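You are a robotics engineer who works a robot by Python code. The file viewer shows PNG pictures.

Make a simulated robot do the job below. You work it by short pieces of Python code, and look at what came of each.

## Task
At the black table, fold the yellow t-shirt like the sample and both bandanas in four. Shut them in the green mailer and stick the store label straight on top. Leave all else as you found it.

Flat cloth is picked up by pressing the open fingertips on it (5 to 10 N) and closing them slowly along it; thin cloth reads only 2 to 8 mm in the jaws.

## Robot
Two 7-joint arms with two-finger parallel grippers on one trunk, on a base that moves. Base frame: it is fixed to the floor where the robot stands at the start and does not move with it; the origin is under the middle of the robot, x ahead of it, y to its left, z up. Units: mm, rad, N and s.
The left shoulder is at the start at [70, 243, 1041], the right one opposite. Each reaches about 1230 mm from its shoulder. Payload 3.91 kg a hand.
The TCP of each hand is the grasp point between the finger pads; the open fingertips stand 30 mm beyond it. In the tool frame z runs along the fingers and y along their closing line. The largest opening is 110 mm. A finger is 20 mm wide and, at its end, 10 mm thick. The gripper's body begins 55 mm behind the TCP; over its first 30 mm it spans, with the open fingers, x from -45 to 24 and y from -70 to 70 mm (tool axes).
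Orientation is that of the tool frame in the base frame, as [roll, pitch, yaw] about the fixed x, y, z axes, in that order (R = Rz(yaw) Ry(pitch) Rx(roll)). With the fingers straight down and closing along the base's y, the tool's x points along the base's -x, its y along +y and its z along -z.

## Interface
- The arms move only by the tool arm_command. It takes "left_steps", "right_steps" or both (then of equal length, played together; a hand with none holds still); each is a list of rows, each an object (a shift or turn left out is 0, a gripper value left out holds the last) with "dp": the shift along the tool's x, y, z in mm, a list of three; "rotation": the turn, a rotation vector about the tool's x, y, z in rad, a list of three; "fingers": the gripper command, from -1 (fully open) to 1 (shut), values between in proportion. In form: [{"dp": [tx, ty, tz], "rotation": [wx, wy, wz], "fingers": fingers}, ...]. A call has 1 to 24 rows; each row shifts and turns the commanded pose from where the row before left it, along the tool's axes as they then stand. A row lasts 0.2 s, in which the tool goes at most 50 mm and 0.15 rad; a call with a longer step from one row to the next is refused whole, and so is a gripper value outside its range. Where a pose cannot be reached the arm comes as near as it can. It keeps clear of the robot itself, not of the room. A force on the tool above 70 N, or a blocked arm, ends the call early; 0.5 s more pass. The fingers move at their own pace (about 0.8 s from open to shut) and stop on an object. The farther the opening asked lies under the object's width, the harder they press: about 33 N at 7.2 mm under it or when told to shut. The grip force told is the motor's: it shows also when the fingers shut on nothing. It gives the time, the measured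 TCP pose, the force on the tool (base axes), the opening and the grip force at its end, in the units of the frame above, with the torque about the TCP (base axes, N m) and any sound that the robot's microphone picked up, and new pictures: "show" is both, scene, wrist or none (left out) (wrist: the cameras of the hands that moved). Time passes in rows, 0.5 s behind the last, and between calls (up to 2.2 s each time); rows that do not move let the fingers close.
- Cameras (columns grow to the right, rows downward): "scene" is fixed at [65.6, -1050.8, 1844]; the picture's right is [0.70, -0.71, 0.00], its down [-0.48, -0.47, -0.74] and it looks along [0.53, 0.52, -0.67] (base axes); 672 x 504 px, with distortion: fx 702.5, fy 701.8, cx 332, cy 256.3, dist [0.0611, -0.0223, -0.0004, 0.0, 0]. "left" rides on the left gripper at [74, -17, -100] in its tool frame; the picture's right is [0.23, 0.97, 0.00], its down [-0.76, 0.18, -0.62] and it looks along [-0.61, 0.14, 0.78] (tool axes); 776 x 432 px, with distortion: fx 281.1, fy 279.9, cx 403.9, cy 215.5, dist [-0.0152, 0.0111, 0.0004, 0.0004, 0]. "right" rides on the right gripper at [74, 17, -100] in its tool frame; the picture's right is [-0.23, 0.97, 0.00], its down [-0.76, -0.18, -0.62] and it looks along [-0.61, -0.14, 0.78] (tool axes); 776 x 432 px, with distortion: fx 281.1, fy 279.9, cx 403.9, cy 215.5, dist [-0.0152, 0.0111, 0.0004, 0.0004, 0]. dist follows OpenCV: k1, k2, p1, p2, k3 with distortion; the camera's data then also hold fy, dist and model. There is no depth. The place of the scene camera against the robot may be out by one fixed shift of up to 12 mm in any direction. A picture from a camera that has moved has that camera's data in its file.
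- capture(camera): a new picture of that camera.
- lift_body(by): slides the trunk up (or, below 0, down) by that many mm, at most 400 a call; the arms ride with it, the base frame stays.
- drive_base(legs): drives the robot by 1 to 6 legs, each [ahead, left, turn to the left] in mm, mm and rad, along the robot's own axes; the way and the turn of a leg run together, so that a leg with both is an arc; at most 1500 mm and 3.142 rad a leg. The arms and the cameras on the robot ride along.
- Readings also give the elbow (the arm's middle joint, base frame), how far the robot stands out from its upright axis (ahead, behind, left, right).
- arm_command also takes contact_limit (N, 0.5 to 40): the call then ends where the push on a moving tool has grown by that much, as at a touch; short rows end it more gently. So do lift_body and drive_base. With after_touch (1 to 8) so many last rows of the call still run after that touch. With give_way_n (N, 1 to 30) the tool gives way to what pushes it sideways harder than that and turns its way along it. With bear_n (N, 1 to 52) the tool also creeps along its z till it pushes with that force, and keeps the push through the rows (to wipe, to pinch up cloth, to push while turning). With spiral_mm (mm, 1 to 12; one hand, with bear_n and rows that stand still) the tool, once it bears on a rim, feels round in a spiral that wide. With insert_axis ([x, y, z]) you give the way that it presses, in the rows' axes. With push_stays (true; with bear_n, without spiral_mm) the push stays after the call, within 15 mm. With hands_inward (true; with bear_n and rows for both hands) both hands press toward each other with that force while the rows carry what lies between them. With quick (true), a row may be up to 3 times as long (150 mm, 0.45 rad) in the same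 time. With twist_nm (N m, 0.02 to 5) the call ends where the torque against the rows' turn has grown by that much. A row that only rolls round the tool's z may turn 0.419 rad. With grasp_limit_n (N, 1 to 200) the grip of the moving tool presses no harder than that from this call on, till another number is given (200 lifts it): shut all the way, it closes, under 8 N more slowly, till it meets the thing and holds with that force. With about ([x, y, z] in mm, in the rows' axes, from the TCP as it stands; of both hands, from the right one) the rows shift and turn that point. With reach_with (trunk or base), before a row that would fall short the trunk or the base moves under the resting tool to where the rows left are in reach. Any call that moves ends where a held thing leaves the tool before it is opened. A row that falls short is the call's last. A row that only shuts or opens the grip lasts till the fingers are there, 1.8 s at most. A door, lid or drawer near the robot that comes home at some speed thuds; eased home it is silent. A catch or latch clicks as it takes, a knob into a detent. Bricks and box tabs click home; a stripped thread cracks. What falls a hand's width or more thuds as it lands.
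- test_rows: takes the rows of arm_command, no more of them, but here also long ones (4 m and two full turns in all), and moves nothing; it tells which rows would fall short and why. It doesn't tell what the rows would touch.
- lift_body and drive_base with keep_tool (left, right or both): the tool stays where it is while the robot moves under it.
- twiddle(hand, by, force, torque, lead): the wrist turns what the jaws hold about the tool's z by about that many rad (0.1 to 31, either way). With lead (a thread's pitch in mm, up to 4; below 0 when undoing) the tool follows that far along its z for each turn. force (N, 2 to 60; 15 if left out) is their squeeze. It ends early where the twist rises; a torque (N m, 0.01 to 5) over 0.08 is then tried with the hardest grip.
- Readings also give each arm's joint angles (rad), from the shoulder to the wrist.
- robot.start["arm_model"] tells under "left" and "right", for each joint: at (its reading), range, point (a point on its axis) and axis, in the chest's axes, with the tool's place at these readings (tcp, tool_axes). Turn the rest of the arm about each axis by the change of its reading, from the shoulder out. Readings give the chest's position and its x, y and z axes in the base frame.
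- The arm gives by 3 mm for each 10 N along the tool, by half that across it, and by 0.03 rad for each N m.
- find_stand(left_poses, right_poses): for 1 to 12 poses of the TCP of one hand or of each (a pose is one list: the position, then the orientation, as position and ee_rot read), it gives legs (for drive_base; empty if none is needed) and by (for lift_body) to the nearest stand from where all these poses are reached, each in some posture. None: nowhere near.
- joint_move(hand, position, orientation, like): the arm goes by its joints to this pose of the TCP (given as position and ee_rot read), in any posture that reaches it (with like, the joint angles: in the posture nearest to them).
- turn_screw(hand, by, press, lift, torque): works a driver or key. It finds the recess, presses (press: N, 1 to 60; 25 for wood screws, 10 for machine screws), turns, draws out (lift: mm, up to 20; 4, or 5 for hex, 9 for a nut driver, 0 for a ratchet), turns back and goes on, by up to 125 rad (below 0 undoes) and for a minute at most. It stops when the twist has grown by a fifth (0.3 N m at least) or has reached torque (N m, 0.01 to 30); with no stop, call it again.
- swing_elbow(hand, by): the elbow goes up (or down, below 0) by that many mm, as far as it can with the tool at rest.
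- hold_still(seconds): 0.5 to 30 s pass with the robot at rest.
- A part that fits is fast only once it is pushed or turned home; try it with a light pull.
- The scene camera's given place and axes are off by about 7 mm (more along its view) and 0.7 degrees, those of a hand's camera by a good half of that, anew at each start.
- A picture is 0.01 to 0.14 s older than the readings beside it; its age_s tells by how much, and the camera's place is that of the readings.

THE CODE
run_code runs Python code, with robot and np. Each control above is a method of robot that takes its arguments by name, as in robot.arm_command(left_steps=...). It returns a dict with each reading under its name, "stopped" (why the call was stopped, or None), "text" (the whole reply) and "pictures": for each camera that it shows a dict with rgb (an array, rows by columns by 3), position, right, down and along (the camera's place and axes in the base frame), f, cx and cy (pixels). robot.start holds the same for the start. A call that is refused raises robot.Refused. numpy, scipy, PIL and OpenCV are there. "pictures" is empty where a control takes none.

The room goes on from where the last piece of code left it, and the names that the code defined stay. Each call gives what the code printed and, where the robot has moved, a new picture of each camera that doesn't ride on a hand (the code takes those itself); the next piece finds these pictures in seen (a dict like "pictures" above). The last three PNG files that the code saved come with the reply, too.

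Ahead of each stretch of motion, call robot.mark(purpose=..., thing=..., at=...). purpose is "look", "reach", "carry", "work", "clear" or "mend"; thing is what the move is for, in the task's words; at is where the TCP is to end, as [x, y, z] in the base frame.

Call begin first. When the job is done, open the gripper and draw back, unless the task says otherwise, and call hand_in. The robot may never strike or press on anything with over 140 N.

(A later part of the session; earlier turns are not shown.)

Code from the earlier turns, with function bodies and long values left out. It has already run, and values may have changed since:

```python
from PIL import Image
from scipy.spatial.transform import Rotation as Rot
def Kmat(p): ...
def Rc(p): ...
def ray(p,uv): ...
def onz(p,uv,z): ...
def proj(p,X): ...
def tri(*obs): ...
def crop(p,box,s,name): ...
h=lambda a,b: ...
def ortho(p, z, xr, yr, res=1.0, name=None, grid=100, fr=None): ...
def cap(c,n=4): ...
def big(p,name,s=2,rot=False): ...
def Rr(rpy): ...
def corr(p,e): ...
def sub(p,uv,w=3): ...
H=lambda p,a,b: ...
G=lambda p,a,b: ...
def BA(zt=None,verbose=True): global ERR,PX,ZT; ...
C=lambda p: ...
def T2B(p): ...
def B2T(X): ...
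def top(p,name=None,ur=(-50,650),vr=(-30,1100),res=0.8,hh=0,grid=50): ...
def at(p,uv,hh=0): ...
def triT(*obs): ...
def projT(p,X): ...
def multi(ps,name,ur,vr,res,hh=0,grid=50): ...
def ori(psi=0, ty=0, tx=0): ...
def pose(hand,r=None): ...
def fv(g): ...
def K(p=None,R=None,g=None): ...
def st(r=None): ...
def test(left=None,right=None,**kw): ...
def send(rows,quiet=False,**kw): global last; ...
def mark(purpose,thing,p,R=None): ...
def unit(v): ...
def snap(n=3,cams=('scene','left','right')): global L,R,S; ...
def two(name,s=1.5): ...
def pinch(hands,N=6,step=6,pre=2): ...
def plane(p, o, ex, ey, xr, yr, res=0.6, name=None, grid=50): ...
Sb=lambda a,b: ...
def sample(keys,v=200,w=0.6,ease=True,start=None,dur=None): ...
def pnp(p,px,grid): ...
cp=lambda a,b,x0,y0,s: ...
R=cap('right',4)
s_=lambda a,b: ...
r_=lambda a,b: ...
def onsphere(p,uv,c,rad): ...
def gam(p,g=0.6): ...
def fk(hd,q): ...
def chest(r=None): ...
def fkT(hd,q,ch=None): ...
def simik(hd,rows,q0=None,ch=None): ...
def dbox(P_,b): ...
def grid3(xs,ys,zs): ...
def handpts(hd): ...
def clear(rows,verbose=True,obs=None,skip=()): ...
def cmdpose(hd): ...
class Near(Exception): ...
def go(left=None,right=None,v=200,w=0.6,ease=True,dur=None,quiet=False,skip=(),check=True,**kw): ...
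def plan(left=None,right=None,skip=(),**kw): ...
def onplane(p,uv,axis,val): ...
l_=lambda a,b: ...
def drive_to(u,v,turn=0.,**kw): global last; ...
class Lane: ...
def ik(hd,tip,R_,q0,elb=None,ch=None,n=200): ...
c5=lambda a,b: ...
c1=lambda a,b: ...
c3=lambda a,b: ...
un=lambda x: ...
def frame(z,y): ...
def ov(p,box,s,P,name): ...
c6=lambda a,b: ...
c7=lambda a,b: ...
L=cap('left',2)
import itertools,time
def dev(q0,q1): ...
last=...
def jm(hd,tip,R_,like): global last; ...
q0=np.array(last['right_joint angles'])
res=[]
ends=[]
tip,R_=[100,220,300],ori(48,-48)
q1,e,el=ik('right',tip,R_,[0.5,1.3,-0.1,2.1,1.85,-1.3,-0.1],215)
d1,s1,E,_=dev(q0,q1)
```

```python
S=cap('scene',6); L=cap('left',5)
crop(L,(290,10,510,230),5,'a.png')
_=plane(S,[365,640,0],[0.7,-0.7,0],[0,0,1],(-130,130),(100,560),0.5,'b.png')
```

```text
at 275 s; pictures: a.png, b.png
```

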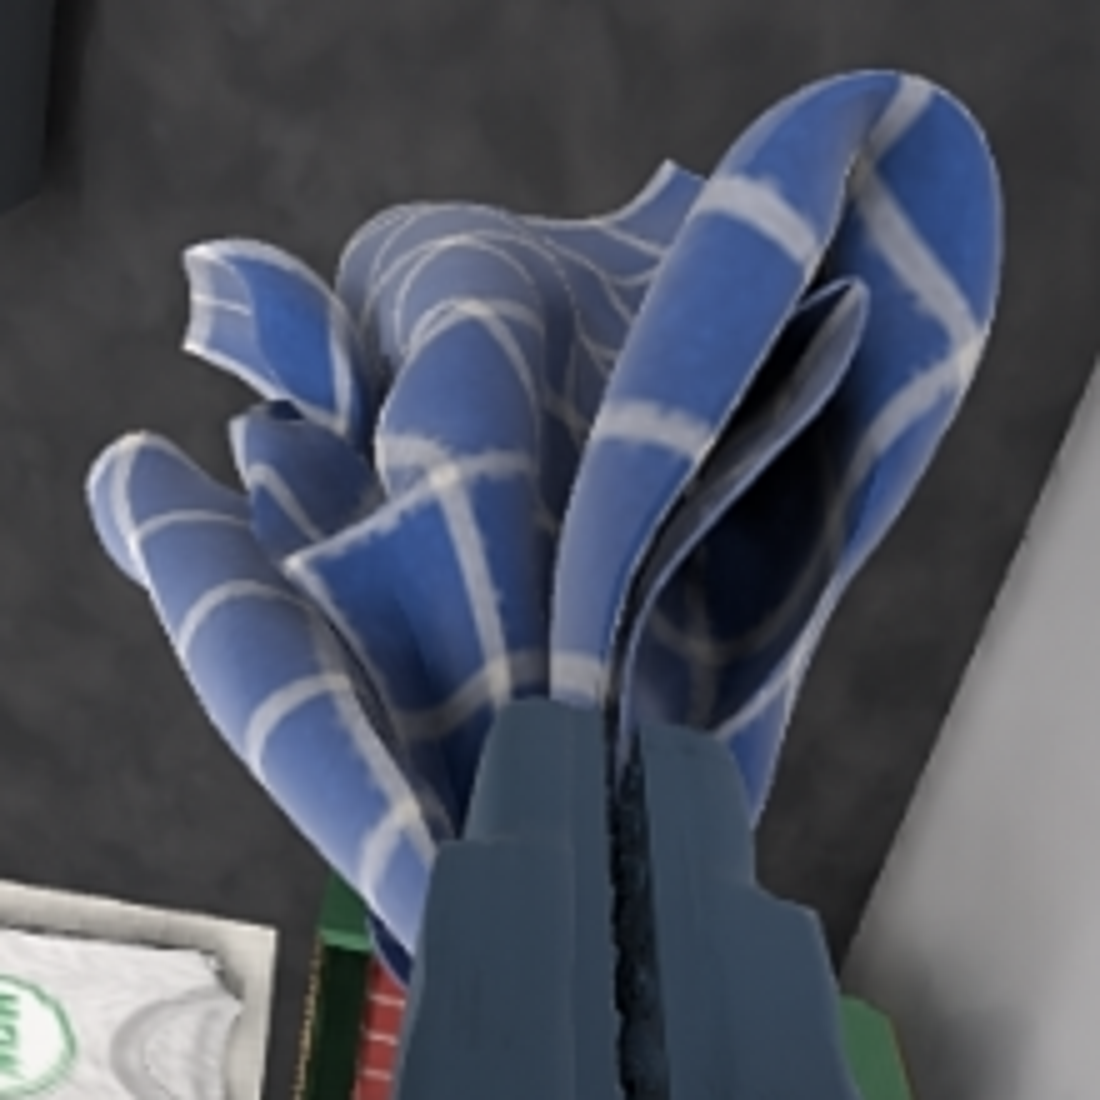

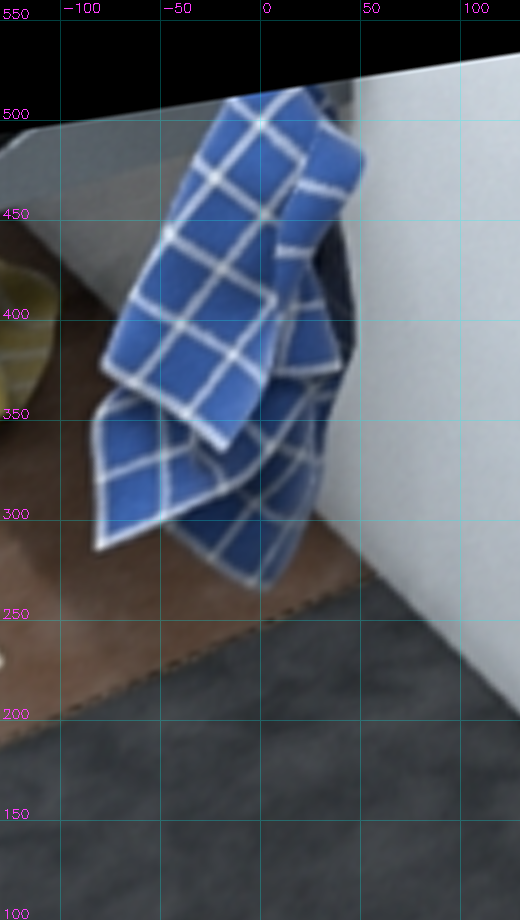

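```python
L9=L; S9=S
def pl2px(p,o,ex,ey,xr,yr,res,a,b): return projT(p,np.array(o,float)+(xr[0]+a*res)*np.array(ex,float)+(yr[1]-b*res)*np.array(ey,float))
sp=lambda a,b:pl2px(S9,[365,640,0],[0.7,-0.7,0],[0,0,1],(-130,130),(100,560),0.5,a,b)
c9=lambda a,b:cp(a,b,290,10,5)
for nm,s_,ls in [('W',(97,548),[(185,348),(190,250)]),('W1',(97,480),[(185,348),(190,250),(195,300)]),('W2',(165,517),[(250,380),(300,400),(250,312)]),('Wtop',(95,415),[(190,250),(260,243)]),('F',(265,588),[(668,162),(340,280)]),('G',(103,367),[(130,435),(88,490)]),('E',(222,448),[(370,930),(405,985)])]:
    for l_ in ls: print(nm,l_,*triT((S9,sp(*s_)),(L9,c9(*l_))))
crop(S9,(285,0,375,125),9,'a.png')
```

```text
W (185, 348) [279.3 618.8 332.4] [1.8, 1.8]
W (190, 250) [281.  635.3 324. ] [5.5, 5.5]
W1 (185, 348) [283.6 626.9 359.4] [0.4, 0.4]
W1 (190, 250) [285.3 642.2 351.9] [3.7, 3.7]
W1 (195, 300) [285.2 634.9 355.3] [1.4, 1.4]
W2 (250, 380) [301.1 614.5 338.1] [8.6, 8.6]
W2 (300, 400) [306.8 614.2 336.7] [3.1, 3.1]
W2 (250, 312) [301.9 625.6 332.6] [11.6, 11.6]
Wtop (190, 250) [288.9 649.  379.1] [1.6, 1.6]
Wtop (260, 243) [295.8 653.8 375.1] [3.4, 3.4]
F (668, 162) [378.2 666.8 248.1] [0.1, 0.1]
F (340, 280) [329.4 619.4 285.2] [27.5, 27.5]
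G (130, 435) [285.9 625.7 412.4] [0.3, 0.3]
G (88, 490) [281.4 616.2 417.7] [1.5, 1.5]
E (370, 930) [322.9 532.3 404.8] [17.3, 17.3]
E (405, 985) [326.7 525.4 409.9] [23.7, 23.7]
at 275 s; pictures: a.png
```

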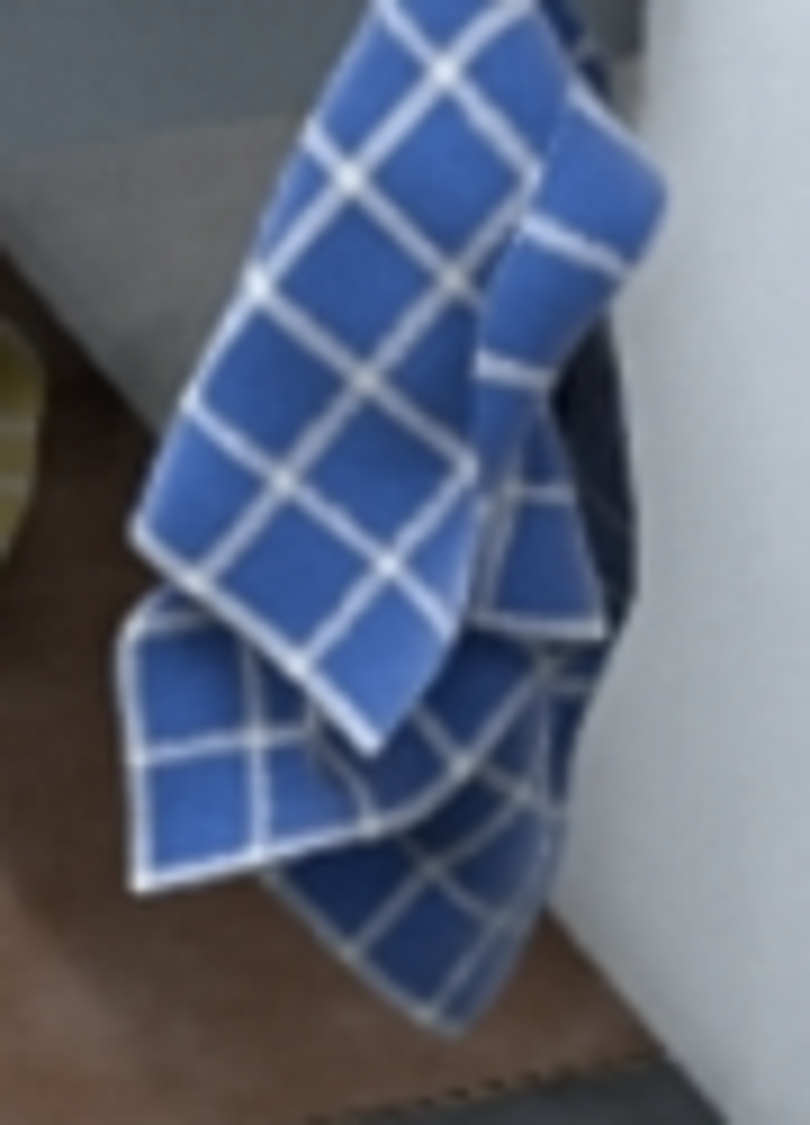

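```python
W=np.array([279.3,618.8,332.4]); ev=un(np.array([284.5,631,357])-W); eh_=un(np.array([306.8,614.2,336.7])-W); nW=un(np.cross(ev,eh_)); print(ev,eh_,nW)
RW=frame(un([1,-0.05,0.0]),un([0.1,0.92,-0.32])); print(RW.round(2))
q0=np.array(last['right_joint angles'])
for tip in ([215,600,338],):
  for eh in (150,230,300,380,460):
    q1,e,el=ik('right',tip,RW,[1.5,1.0,-1.0,2.1,1.8,-0.5,0],eh); d1,s1,E,Pp=dev(q0,q1); print(tip,q1.round(2),round(e,1),round(d1),round(s1),el.round(),Pp[:,0].max().round())
rows,_=sample({'right':[K([170,420,320],ori(25,-68)),K([215,610,338],RW)]})
for q,pts_ in simik('right',rows['right'])[::2]: print(q.round(2),pts_[3].round())
plan(right=[K([170,420,320],ori(25,-68)),K([215,610,338],RW)])
```

```text
[0.18606586 0.43653914 0.88023467] [ 0.97477289 -0.16305292  0.15241903] [ 0.21662876  0.85560644 -0.47011659]
[[-0.02  0.05  1.  ]
 [-0.33  0.94 -0.05]
 [-0.94 -0.33  0.  ]]
[215, 600, 338] [ 1.22  0.52 -1.14  2.31 -0.13 -1.74  0.84] 0.0 154 127 [ 22. 148. 150.] 226.0
[215, 600, 338] [ 1.4   0.57 -1.31  2.31 -0.04 -1.76  1.02] 0.0 149 124 [ 28. 123. 230.] 222.0
[215, 600, 338] [ 1.56  0.59 -1.48  2.31  0.04 -1.76  1.16] 0.0 144 121 [ 27. 113. 300.] 219.0
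[215, 600, 338] [ 1.75  0.59 -1.66  2.31  0.13 -1.74  1.33] 0.0 138 117 [ 21. 113. 380.] 213.0
[215, 600, 338] [ 1.93  0.56 -1.85  2.31  0.21 -1.72  1.5 ] 0.0 132 114 [  7. 126. 460.] 207.0
[ 0.54  1.62 -0.23  2.24  1.92 -0.92 -0.16] [-422. -151.  334.]
[ 0.71  1.29 -0.28  2.34  1.45 -1.08  0.27] [-312. -128.  202.]
[ 0.85  1.07 -0.42  2.4   1.06 -1.2   0.58] [-215.  -78.  144.]
[ 0.96  0.85 -0.59  2.44  0.65 -1.39  0.74] [-120.   -5.  110.]
[ 1.05  0.65 -0.8   2.42  0.25 -1.58  0.76] [-42.  79. 101.]
[ 1.13  0.49 -1.    2.33 -0.11 -1.71  0.74] [ 12. 159. 108.]
near: {('right', 'upper', 'table'): (14, 10), ('right', 'upper', 'sample'): (-5, 10), ('right', 'fore', 'table'): (14, 10), ('right', 'fore', 'sample'): (-5, 10)} end q/elbow/min elbow h: {'right': ([1.15, 0.45, -1.05, 2.3, -0.19, -1.74, 0.74], [23.0, 179.0, 112.0], 101)}
12 rows: every row is in reach
at 275 s; pictures: scene
```

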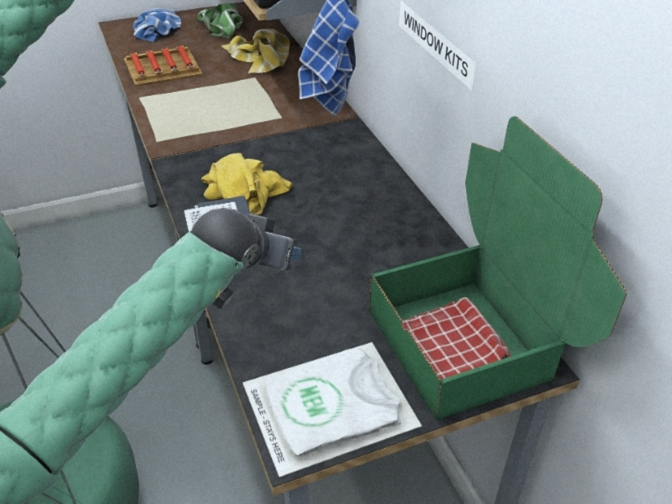

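```python
Rz=lambda d:Rot.from_euler('z',d,degrees=True).as_matrix()
pL,RL0=pose('left'); pL2=pL+np.array([10,-50,0]); Q=Rz(35); W2=pL2+Q@(W-pL); RW2=Q@RW; print(W2.round())
kr=[K([200,400,325],ori(32,-66),50)]; kl=[K(pL2,Q@RL0)]
if plan(left=kl,right=kr,v=130,w=0.4):
    mark('reach','blue bandana, hanging corner',W2,RW2)
    go(left=kl,right=kr,v=130,w=0.4)
```

```text
[318. 524. 332.]
near: {} end q/elbow/min elbow h: {'left': ([2.22, 0.15, -1.85, 0.93, 2.19, -1.8, -0.18], [5.0, 913.0, 619.0], 609), 'right': ([0.89, 1.0, -0.46, 2.32, 1.07, -1.16, 0.5], [-184.0, -58.0, 133.0], 133)}
9 rows: every row is in reach
l tip [375.4 591.6 534.5] z [ 0. -0. -1.] x [-0.57  0.82 -0.  ] gap 1.9 gf 32.9 F [ 0.2  0.2 -0.7] elb [  4. 918. 619.] j [2.21, 0.15, -1.83, 0.94, 2.17, -1.81, -0.17]
r tip [199.  400.6 325.9] z [ 0.77  0.49 -0.41] x [-0.34 -0.22 -0.91] gap 51.3 gf 0.0 F [-0.9 -0.6  0. ] elb [-189.  -60.  140.] j [0.89, 1.01, -0.47, 2.33, 1.07, -1.15, 0.51]
clock: 277.8 | left joints allow a turn about the tool's z of: [2.793, -3.491] | right joints allow a turn about the tool's z of: [3.142, -3.665] | stops so far: 1 | stopped: None | chest z 1106.3
at 278 s; pictures: scene
```

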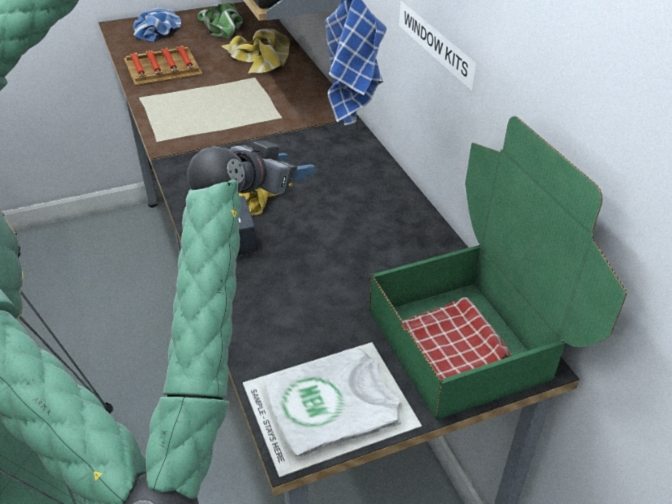

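```python
last=robot.swing_elbow(hand='right',by=190); st()
kr=[K(W2-52*RW2[:,2]-10*RW2[:,0],RW2,44)]
if plan(right=kr+[K(W2+21*RW2[:,2]-10*RW2[:,0])],v=120,w=0.5):
    go(right=kr,v=120,w=0.5); snap(3); two('a.png',1.4)
```

```text
l tip [375.8 591.7 534. ] z [ 0. -0. -1.] x [-0.57  0.82 -0.  ] gap 1.9 gf 33.0 F [ 0.1  0.5 -0.3] elb [  4. 918. 619.] j [2.21, 0.15, -1.84, 0.95, 2.17, -1.81, -0.18]
r tip [199.9 400.9 325.6] z [ 0.77  0.48 -0.41] x [-0.34 -0.22 -0.91] gap 51.3 gf 0.1 F [-0.8 -0.6 -0.1] elb [-247. -115.  327.] j [1.65, 1.26, -1.38, 2.33, 1.07, -0.78, 0.76]
clock: 282.0 | stops so far: 1 | stopped: None | chest z 1107.2
near: {} end q/elbow/min elbow h: {'right': ([1.44, 0.91, -1.32, 2.11, 0.23, -0.64, 0.95], [-82.0, -17.0, 265.0], 265)}
10 rows: every row is in reach
l tip [375.4 591.4 534.3] z [ 0. -0. -1.] x [-0.57  0.82 -0.  ] gap 1.9 gf 33.0 F [-0.1 -0.  -0.4] elb [  3. 918. 619.] j [2.22, 0.15, -1.84, 0.94, 2.17, -1.81, -0.17]
r tip [269.9 498.5 342. ] z [0.84 0.54 0.  ] x [ 0.18 -0.27 -0.95] gap 45.3 gf 0.1 F [-2.1  0.2  1.4] elb [-143.  -60.  267.] j [1.42, 1.04, -1.29, 2.25, 0.24, -0.64, 0.97]
clock: 284.3 | right joints allow a turn about the tool's z of: [3.665, -5.061] | stops so far: 1 | stopped: None | chest z 1105.3
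at 285 s; pictures: scene, a.png
```

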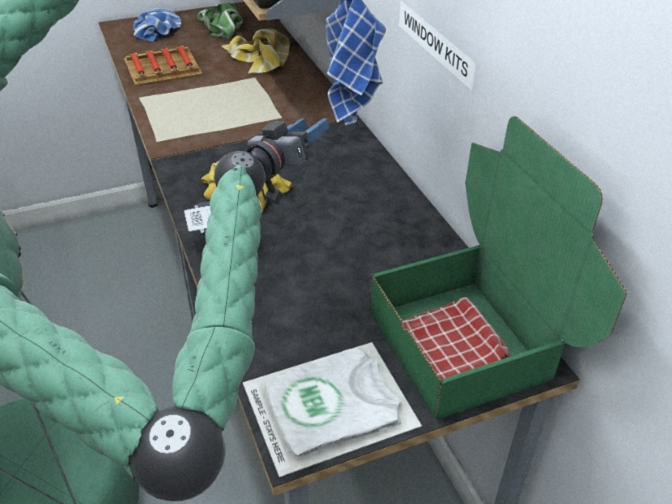

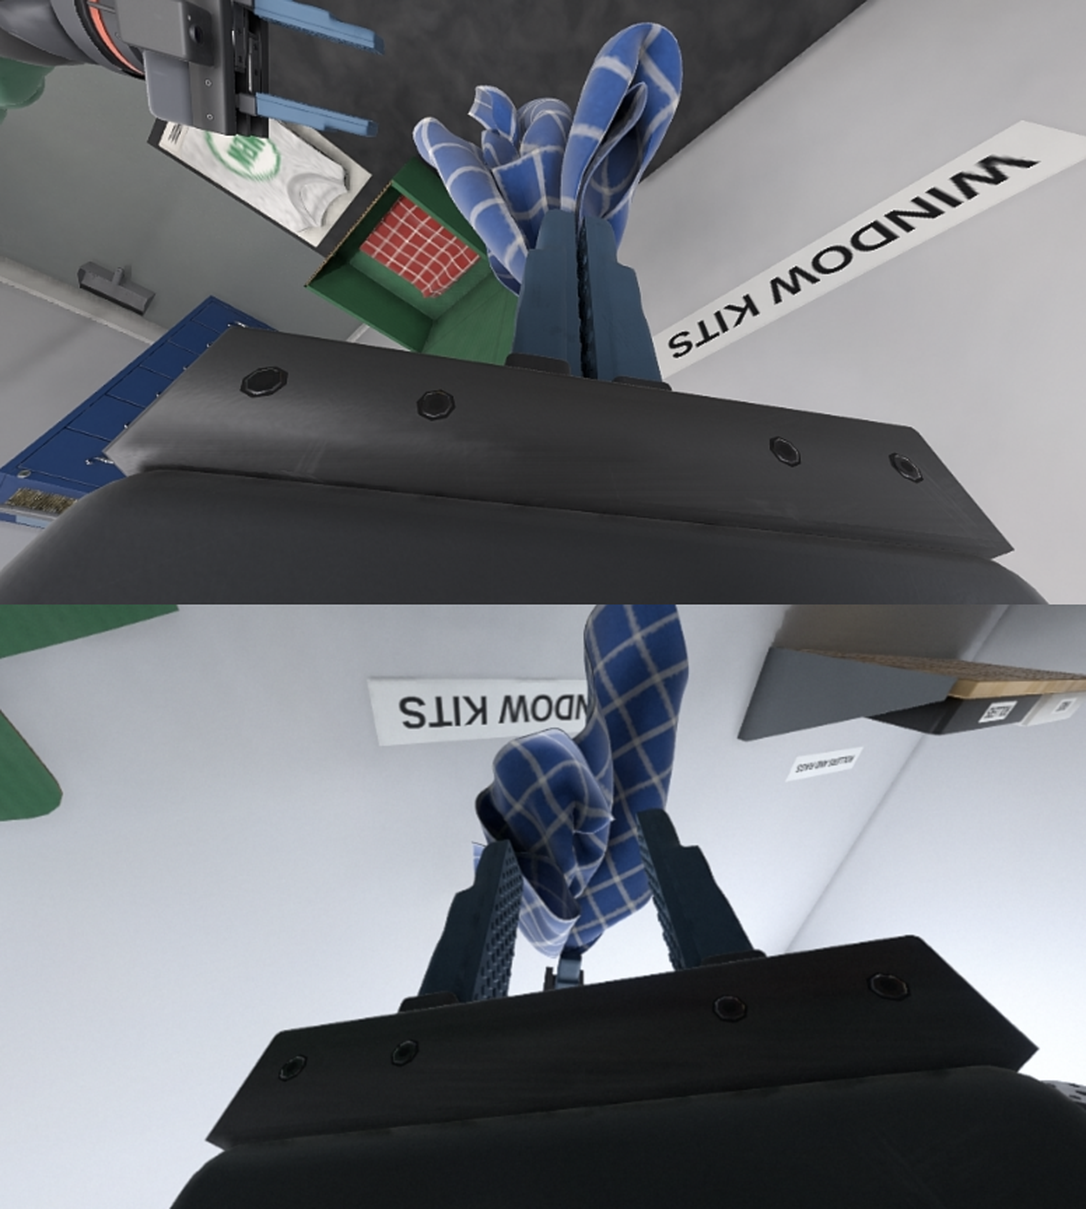

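```python
snap(4); 
Image.fromarray(np.hstack([np.array(crop(L,(290,30,430,190),5,'t.png')),np.array(crop(S,(305,40,385,140),8,'t.png'))])).save('a.png')
Rg=dict(R); Rg['rgb']=(255*(R['rgb']/255.)**0.6).astype(np.uint8)
ov(Rg,(320,60,490,270),5,{'W2':W2},'b.png'); crop(L,(290,30,430,190),5,'t.png')
import os; os.remove('t.png')
print(projT(L,W2),projT(S,W2))
```

```text
[326.53951674  81.25415594] [333.35423256 117.05361341]
at 285 s; pictures: a.png, b.png
```

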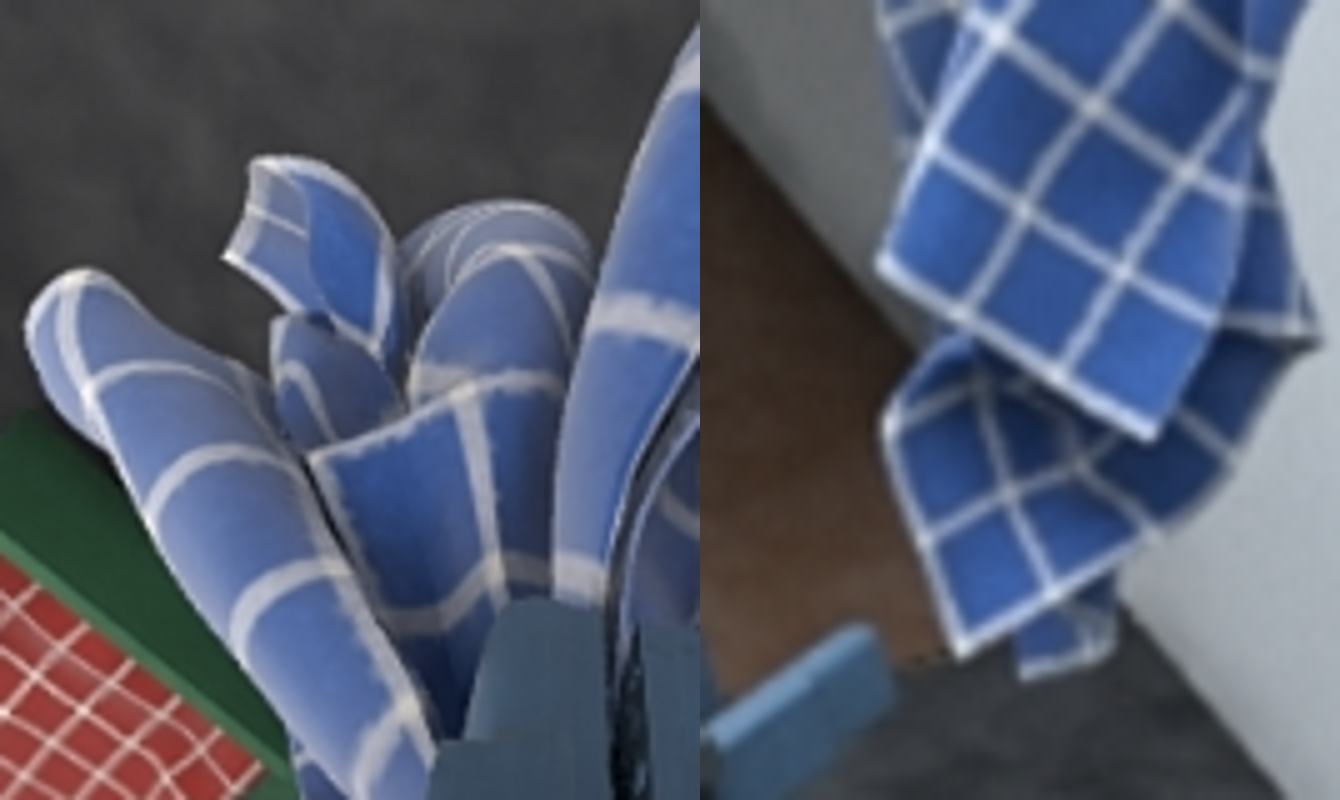

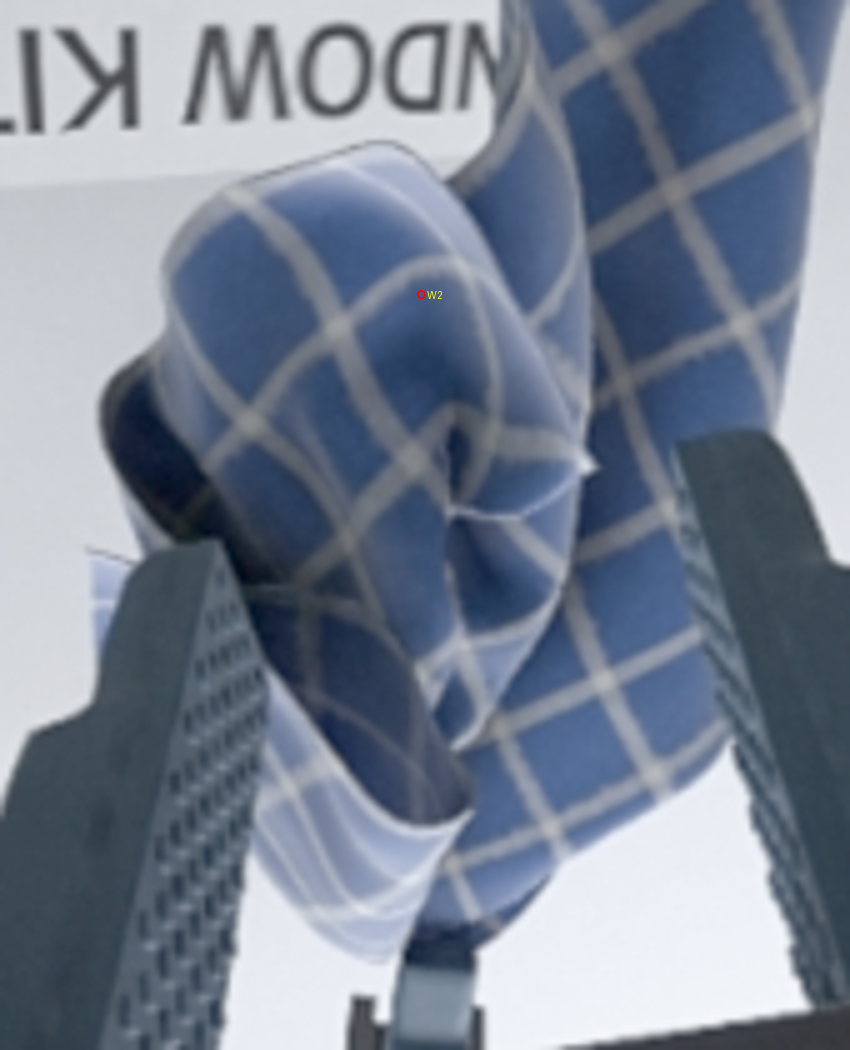

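```python
cl=lambda a,b:cp(a,b,290,30,5); cs=lambda a,b:cp(a-700,b,305,40,8); cr=lambda a,b:cp(a,b,320,60,5)
for nm,o in {'W':((222,258),(960,657),(385,143)),'Wv1':((250,207),(925,545),(465,200)),'Wv2':((255,160),(888,425),(597,465)),'Wh1':((295,305),(1050,592),(235,185))}.items():
    print(nm,'LS',*triT((L,cl(*o[0])),(S,cs(*o[1]))),'all',*triT((L,cl(*o[0])),(S,cs(*o[1])),(R,cr(*o[2]))))
P={nm:triT((L,cl(*a)),(S,cs(*b)))[0] for nm,(a,b) in {'W':((222,258),(960,657)),'v1':((250,207),(925,545)),'v2':((255,160),(888,425)),'h1':((295,305),(1050,592))}.items()}
ov(Rg,(320,60,490,270),5,P,'b.png')
```

```text
W LS [324.5 524.9 319.6] [1.4, 1.4] all [325.4 523.9 317.6] [2.3, 2.2, 2.8]
Wv1 LS [322.3 544.1 341. ] [1.8, 1.8] all [325.7 542.5 332.3] [5.0, 8.1, 9.5]
Wv2 LS [318.  558.7 367.3] [2.1, 2.1] all [318.3 559.9 365.3] [2.4, 2.7, 1.8]
Wh1 LS [346.2 530.7 329. ] [5.9, 5.9] all [347.8 523.6 328.8] [11.3, 4.4, 10.8]
at 285 s; pictures: b.png
```

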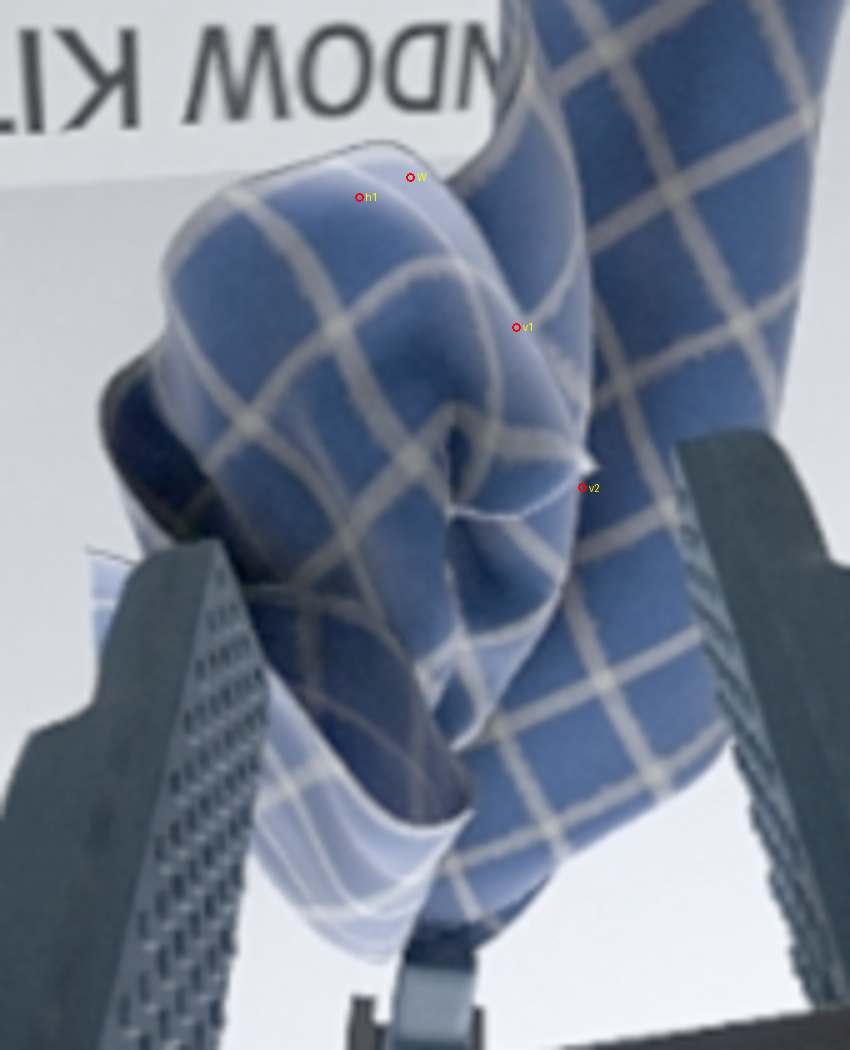

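```python
P={}
for nm,(s_,r_) in {'W':((960,657),(388,143)),'h1':((1050,592),(340,157)),'h2':((1150,530),(235,187)),'x11':((1010,495),(462,262)),'v2':((888,425),(597,465)),'x21':((1078,462),(335,328))}.items():
    P[nm],e=triT((S,cs(*s_)),(R,cr(*r_))); print(nm,P[nm],e)
W=np.array([325.4,523.9,317.6]); eh_=un(P['h1']-P['W']); ev=un(P['v2']-P['W']); nW=un(np.cross(ev,eh_)); print(eh_.round(2),ev.round(2),nW.round(2),eh_@ev)
pR,RR_=pose('right'); print((RR_.T@eh_).round(2),(RR_.T@ev).round(2),(RR_.T@nW).round(2),(RR_.T@(W-pR)).round(1))
```

```text
W [327.5 524.8 317.7] [1.9, 1.9]
h1 [354.2 532.8 326.6] [1.0, 1.0]
h2 [380.4 529.7 339.1] [2.0, 2.0]
x11 [351.9 555.  342.9] [0.4, 0.4]
v2 [321.1 562.9 365.2] [0.8, 0.8]
x21 [364.  539.7 357.1] [0.9, 0.9]
[0.91 0.27 0.3 ] [-0.1   0.62  0.78] [-0.02  0.78 -0.63] 0.31073364133117964
[-0.2  -0.35  0.92] [-0.92  0.3   0.25] [0.38 0.84 0.4 ] [26.  -0.1 60.4]
at 285 s; pictures: none, as the robot has not moved
```

```python
RG=frame([0.92,0.33,0.2],[0,0.82,-0.57]); tipG=W+np.array([1,0.5,0])+23*un(0.7*eh_+0.3*RG[:,2])-8*RG[:,0]; print(tipG,(RG.T@eh_).round(2),(RG.T@ev).round(2),(RG.T@(W-tipG)).round(1))
kr=[K(tipG-42*RG[:,2],RG,40),K(tipG,RG,36)]
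if plan(right=kr,v=80,w=0.5):
    go(right=kr,v=80,w=0.5); snap(2); two('a.png',1.4)
    Image.fromarray(np.hstack([np.array(crop(L,(290,30,430,190),5,'b.png')),np.array(crop(S,(305,50,385,150),8,'b.png'))])).save('b.png')
```

```text
[344.6232436  535.35813328 330.0237259 ] [-0.05 -0.11  0.99] [-0.96  0.03  0.26] [  8.8   1.5 -24. ]
near: {} end q/elbow/min elbow h: {'right': ([1.34, 0.84, -1.31, 2.11, -0.24, -0.88, 0.87], [-60.0, 9.0, 220.0], 217)}
9 rows: every row is in reach
l tip [375.5 591.8 534. ] z [ 0. -0. -1.] x [-0.57  0.82 -0.  ] gap 1.9 gf 33.3 F [-0.   0.1 -0.2] elb [  2. 917. 619.] j [2.22, 0.15, -1.84, 0.94, 2.18, -1.81, -0.17]
r tip [345.3 535.5 330.1] z [0.92 0.33 0.2 ] x [ 0.36 -0.54 -0.76] gap 36.3 gf 0.1 F [-2.9  0.8  1.6] elb [-63.   9. 225.] j [1.35, 0.84, -1.33, 2.12, -0.25, -0.89, 0.87]
clock: 287.6 | right joints allow a turn about the tool's z of: [3.84, -4.887] | stops so far: 1 | stopped: None | chest z 1105.0
at 288 s; pictures: scene, a.png, b.png
```

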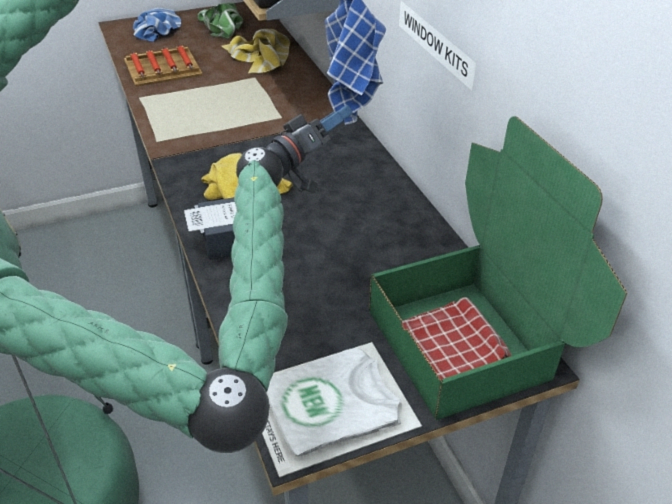

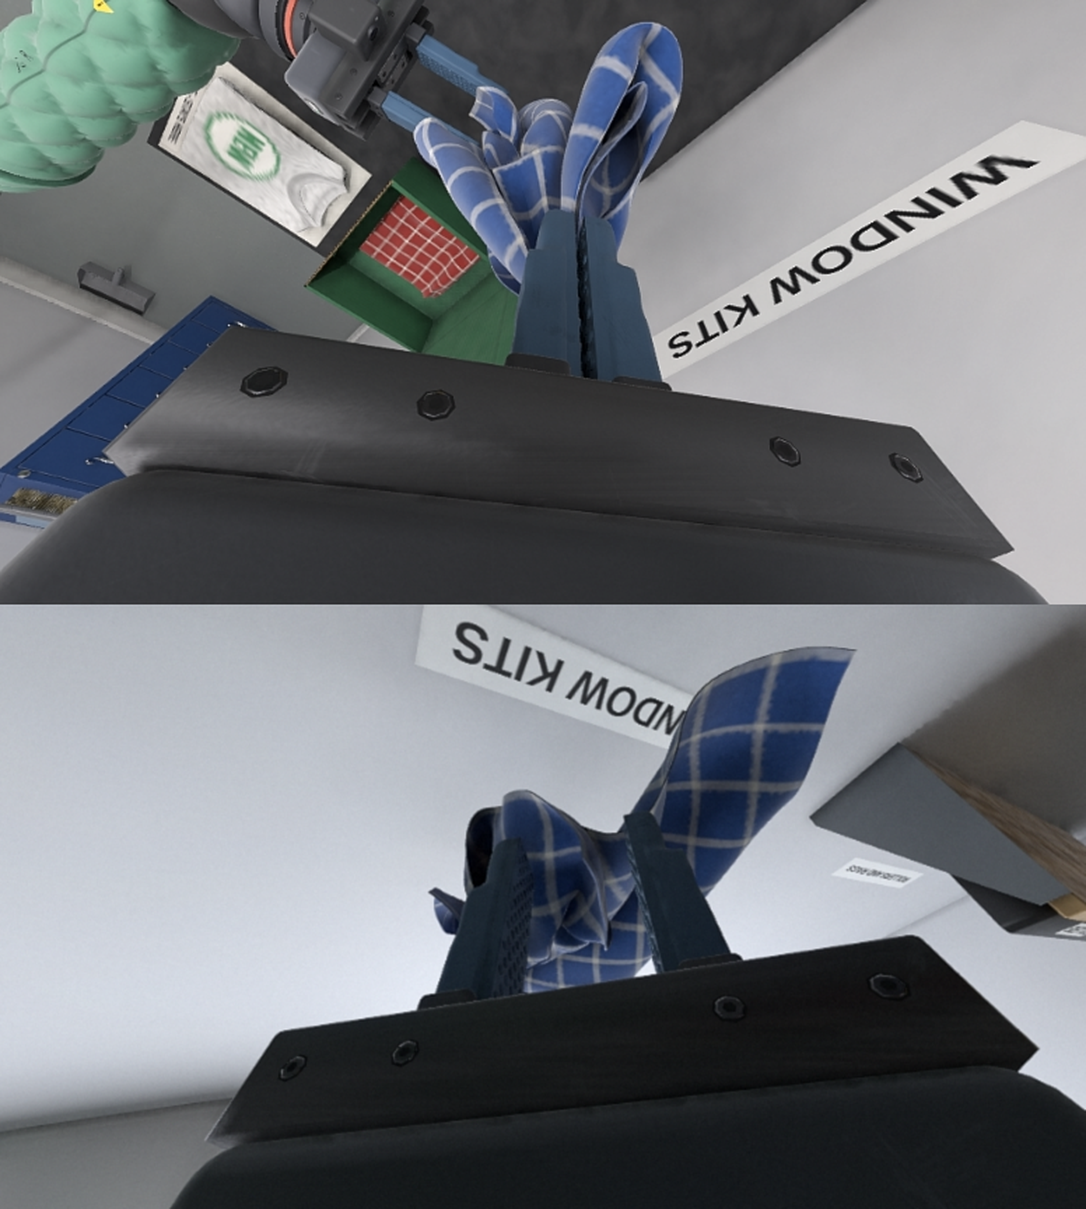

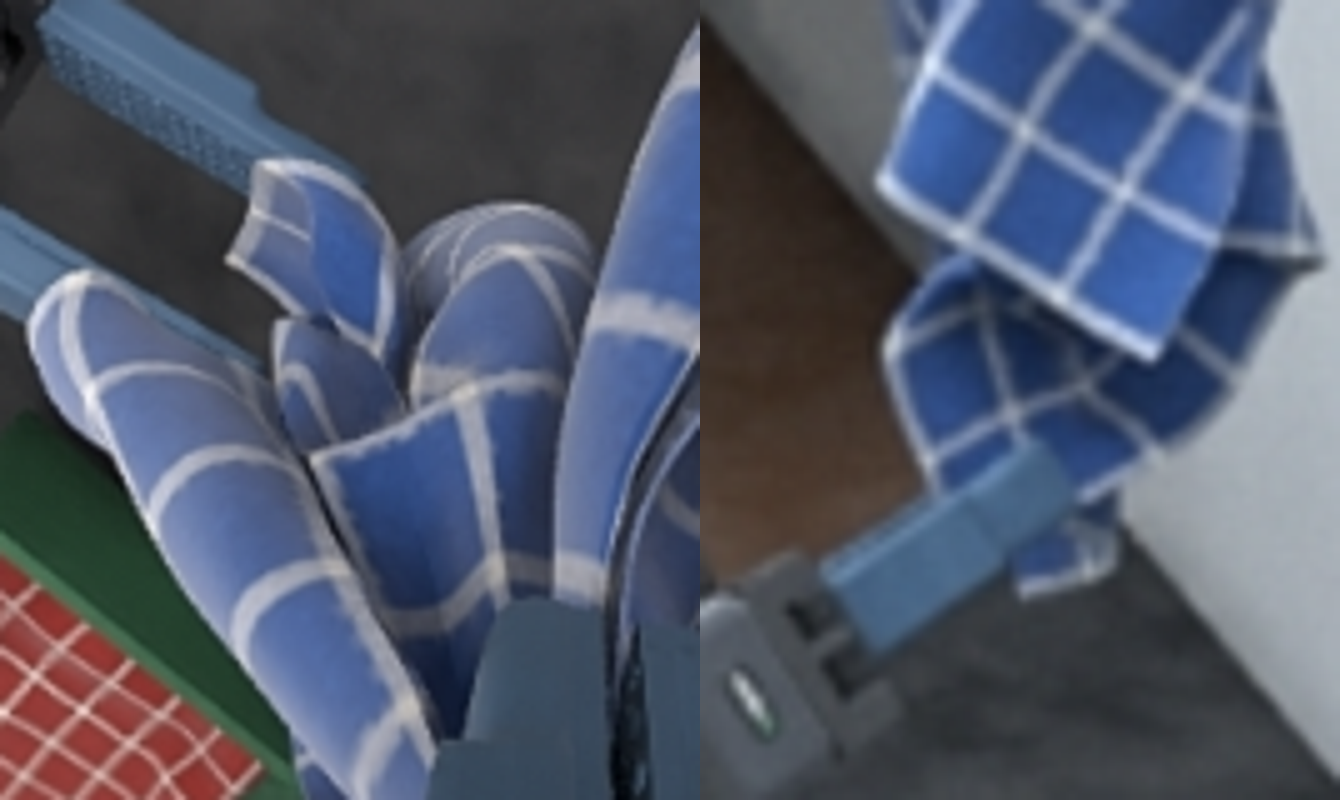

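```python
go(right=[K(None,None,16),K(None,None,0)],dur=[0.4,0.7],ease=False)
kr=[K([345,510,390],ori(30,-70)),K([340,505,460],ori(50,-30)),K([340,505,490],ori(68,-12))]
kl=[K([385,650,520]),K([395,690,470]),K([395,695,440])]
kr2=[K(),K([340,505,535],ori(90,0))]; kl2=[K(None,None,44),K([390,790,420],ori(-75,-25),50)]
ok=plan(left=kl+kl2,right=kr+kr2,v=130,w=0.6)
R=cap('right',2); crop(R,(300,60,520,280),4,'a.png')
```

```text
l tip [375.5 591.8 534.2] z [ 0. -0. -1.] x [-0.57  0.82 -0.  ] gap 1.9 gf 32.6 F [ 0.4  0.3 -0.5] elb [  3. 918. 619.] j [2.22, 0.15, -1.84, 0.94, 2.17, -1.81, -0.17]
r tip [345.3 535.6 330. ] z [0.92 0.33 0.2 ] x [ 0.36 -0.54 -0.76] gap 1.8 gf 24.3 F [-2.7  0.8  1.5] elb [-63.  10. 224.] j [1.35, 0.84, -1.32, 2.12, -0.25, -0.89, 0.88]
clock: 290.8 | right joints allow a turn about the tool's z of: [3.84, -4.887] | stops so far: 1 | stopped: None | chest z 1105.3
near: {} end q/elbow/min elbow h: {'left': ([2.05, 0.67, -1.72, 1.37, 2.15, -1.42, -0.58], [-28.0, 1178.0, 503.0], 503), 'right': ([2.06, 0.42, -1.46, 1.19, 1.88, -2.0, -0.73], [11.0, 198.0, 541.0], 231)}
25 rows: every row is in reach
at 291 s; pictures: scene, a.png
```

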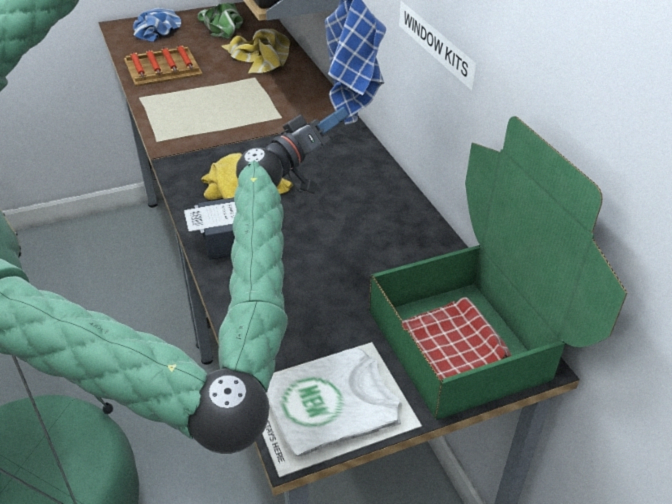

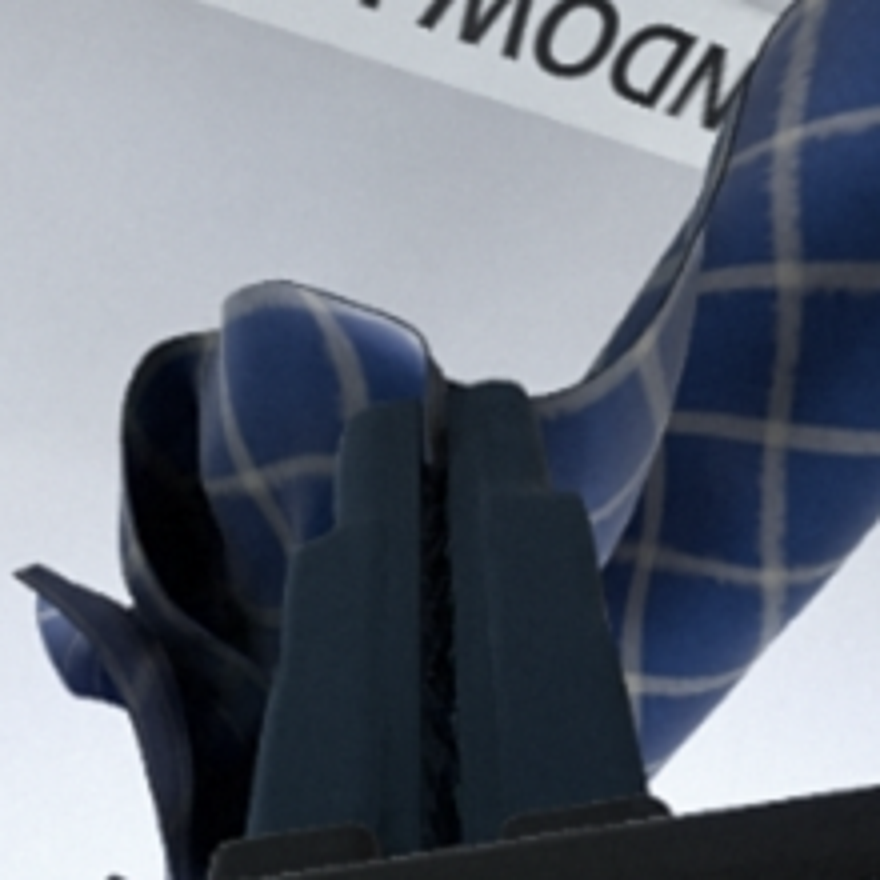

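```python
kr2=[K([340,505,510],ori(80,-5,4)),K([340,505,535],ori(90,0,8)),K()]
kl2=[K([395,698,437],None,44),K([385,770,380],ori(-70,-25),50),K([360,740,250],ori(-80,-68),56)]
if plan(left=kl+kl2,right=kr+kr2,v=130,w=0.6):
    mark('work','blue bandana, hang by one corner',[340,505,535],ori(90,0,8))
    go(left=kl+kl2,right=kr+kr2,v=130,w=0.6,dur=[0,0,0,0.6,0,0]); robot.hold_still(seconds=1.5)
    snap(1); two('a.png',1.4)
```

```text
near: {('left', 'fore', 'shelf'): (36, 31)} end q/elbow/min elbow h: {'left': ([1.53, 0.88, -1.45, 1.67, 2.43, -0.75, -0.97], [-55.0, 1267.0, 291.0], 291), 'right': ([2.04, 0.46, -1.42, 1.29, 1.77, -1.93, -0.7], [6.0, 177.0, 531.0], 230)}
32 rows: every row is in reach
at 291 s; pictures: scene
```

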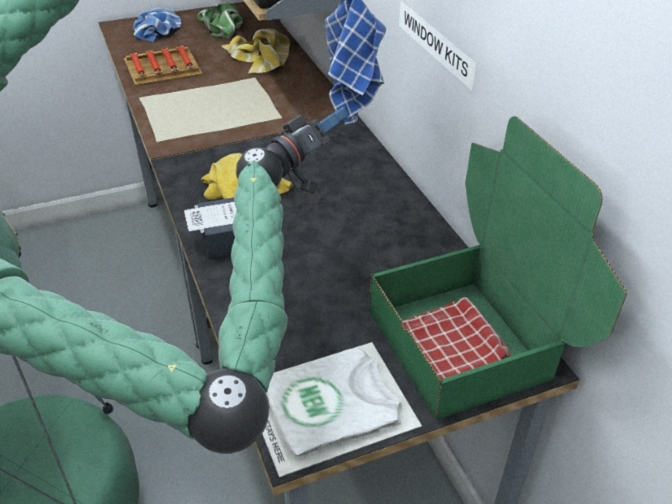

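```python
kl2=[K([395,698,437],None,44),K([385,745,380],ori(-65,-22),50),K([335,700,250],ori(-72,-66),56)]
if plan(left=kl+kl2,right=kr+kr2,v=130,w=0.6):
    mark('work','blue bandana, hang by one corner',[340,505,535],ori(90,0,8))
    go(left=kl+kl2,right=kr+kr2,v=130,w=0.6,dur=[0,0,0,0.6,0,0]); robot.hold_still(seconds=1.5)
    snap(1); two('a.png',1.4)
```

```text
near: {} end q/elbow/min elbow h: {'left': ([1.62, 0.89, -1.56, 1.81, 2.19, -0.55, -0.64], [-57.0, 1269.0, 321.0], 321), 'right': ([2.04, 0.46, -1.42, 1.29, 1.77, -1.93, -0.7], [6.0, 177.0, 531.0], 230)}
31 rows: every row is in reach
l tip [335.4 699.4 249.7] z [ 0.29 -0.87 -0.4 ] x [-0.13  0.39 -0.91] gap 54.3 gf 0.0 F [0.3 0.2 0.3] elb [ -64. 1270.  328.] j [1.65, 0.89, -1.58, 1.82, 2.19, -0.54, -0.63]
r tip [340.5 505.5 534.8] z [ 0.13 -0.   -0.99] x [-0. -1.  0.] gap 1.8 gf 24.5 F [-0.  -0.2  0. ] elb [-19. 172. 559.] j [2.12, 0.48, -1.55, 1.29, 1.87, -1.87, -0.72]
clock: 299.8 | left joints allow a turn about the tool's z of: [2.443, -4.189] | right joints allow a turn about the tool's z of: [3.84, -2.269] | stops so far: 1 | stopped: None | chest z 1101.5
at 304 s; pictures: scene, a.png
```

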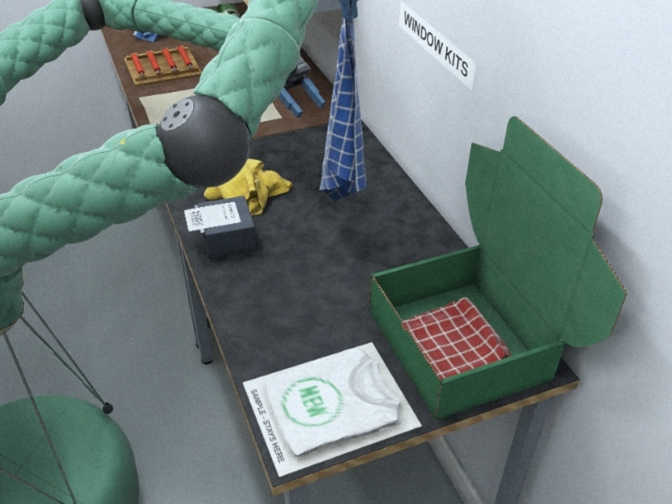

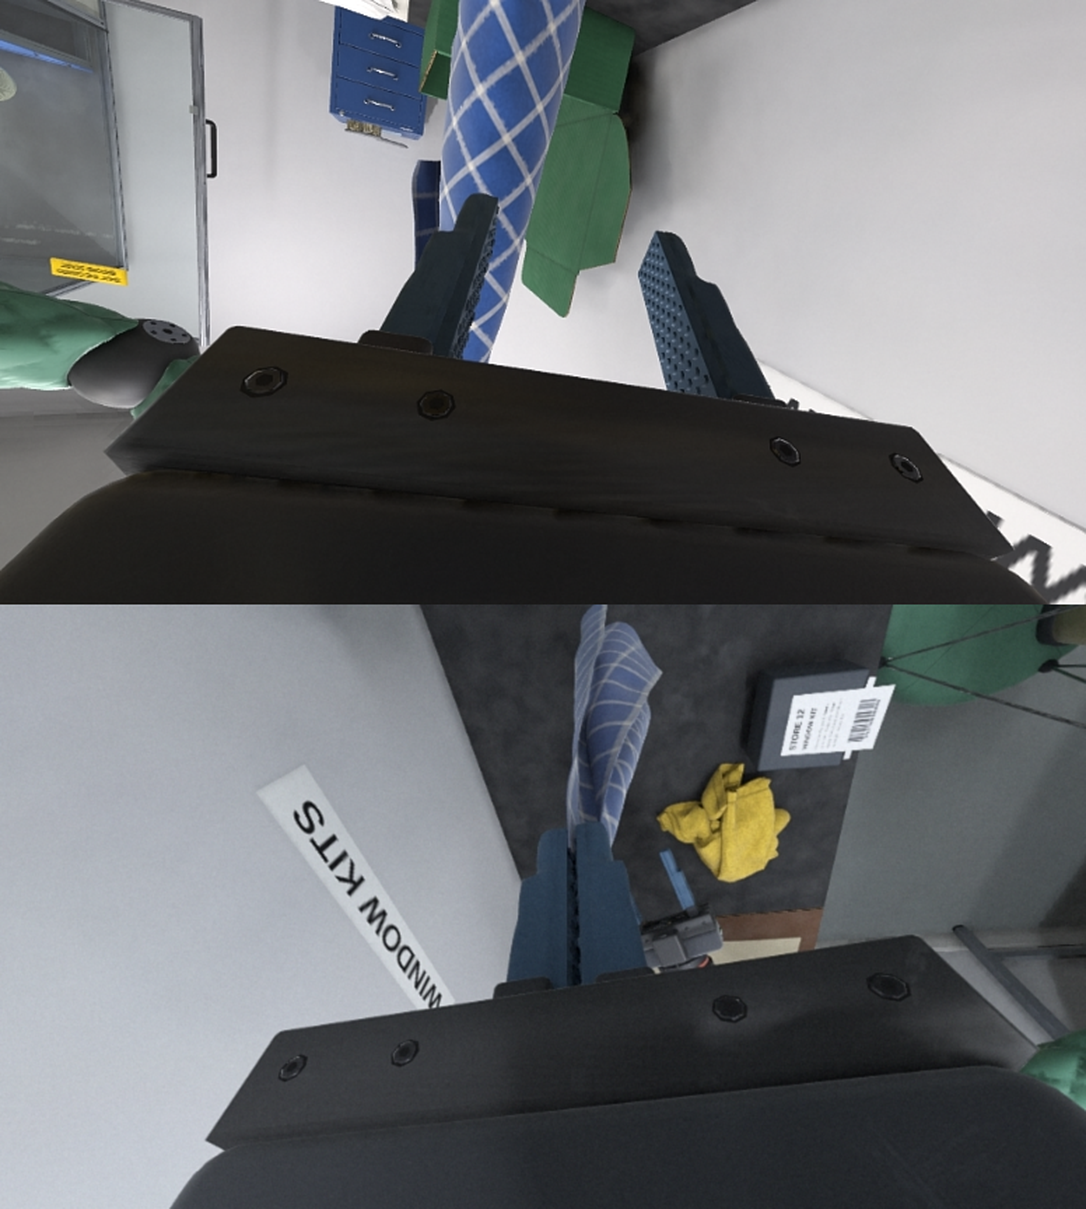

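```python
snap(3); S10,L10,R10=S,L,R
Image.fromarray(np.hstack([np.array(crop(S,(305,0,385,210),5,'a.png')),np.array(crop(S,(310,120,380,210),11,'a.png').resize((817,1050)))])).save('a.png')
crop(R,(380,0,500,190),6,'b.png')
crop(L,(280,0,430,260),4,'c.png')
```

```text
at 304 s; pictures: a.png, b.png, c.png
```

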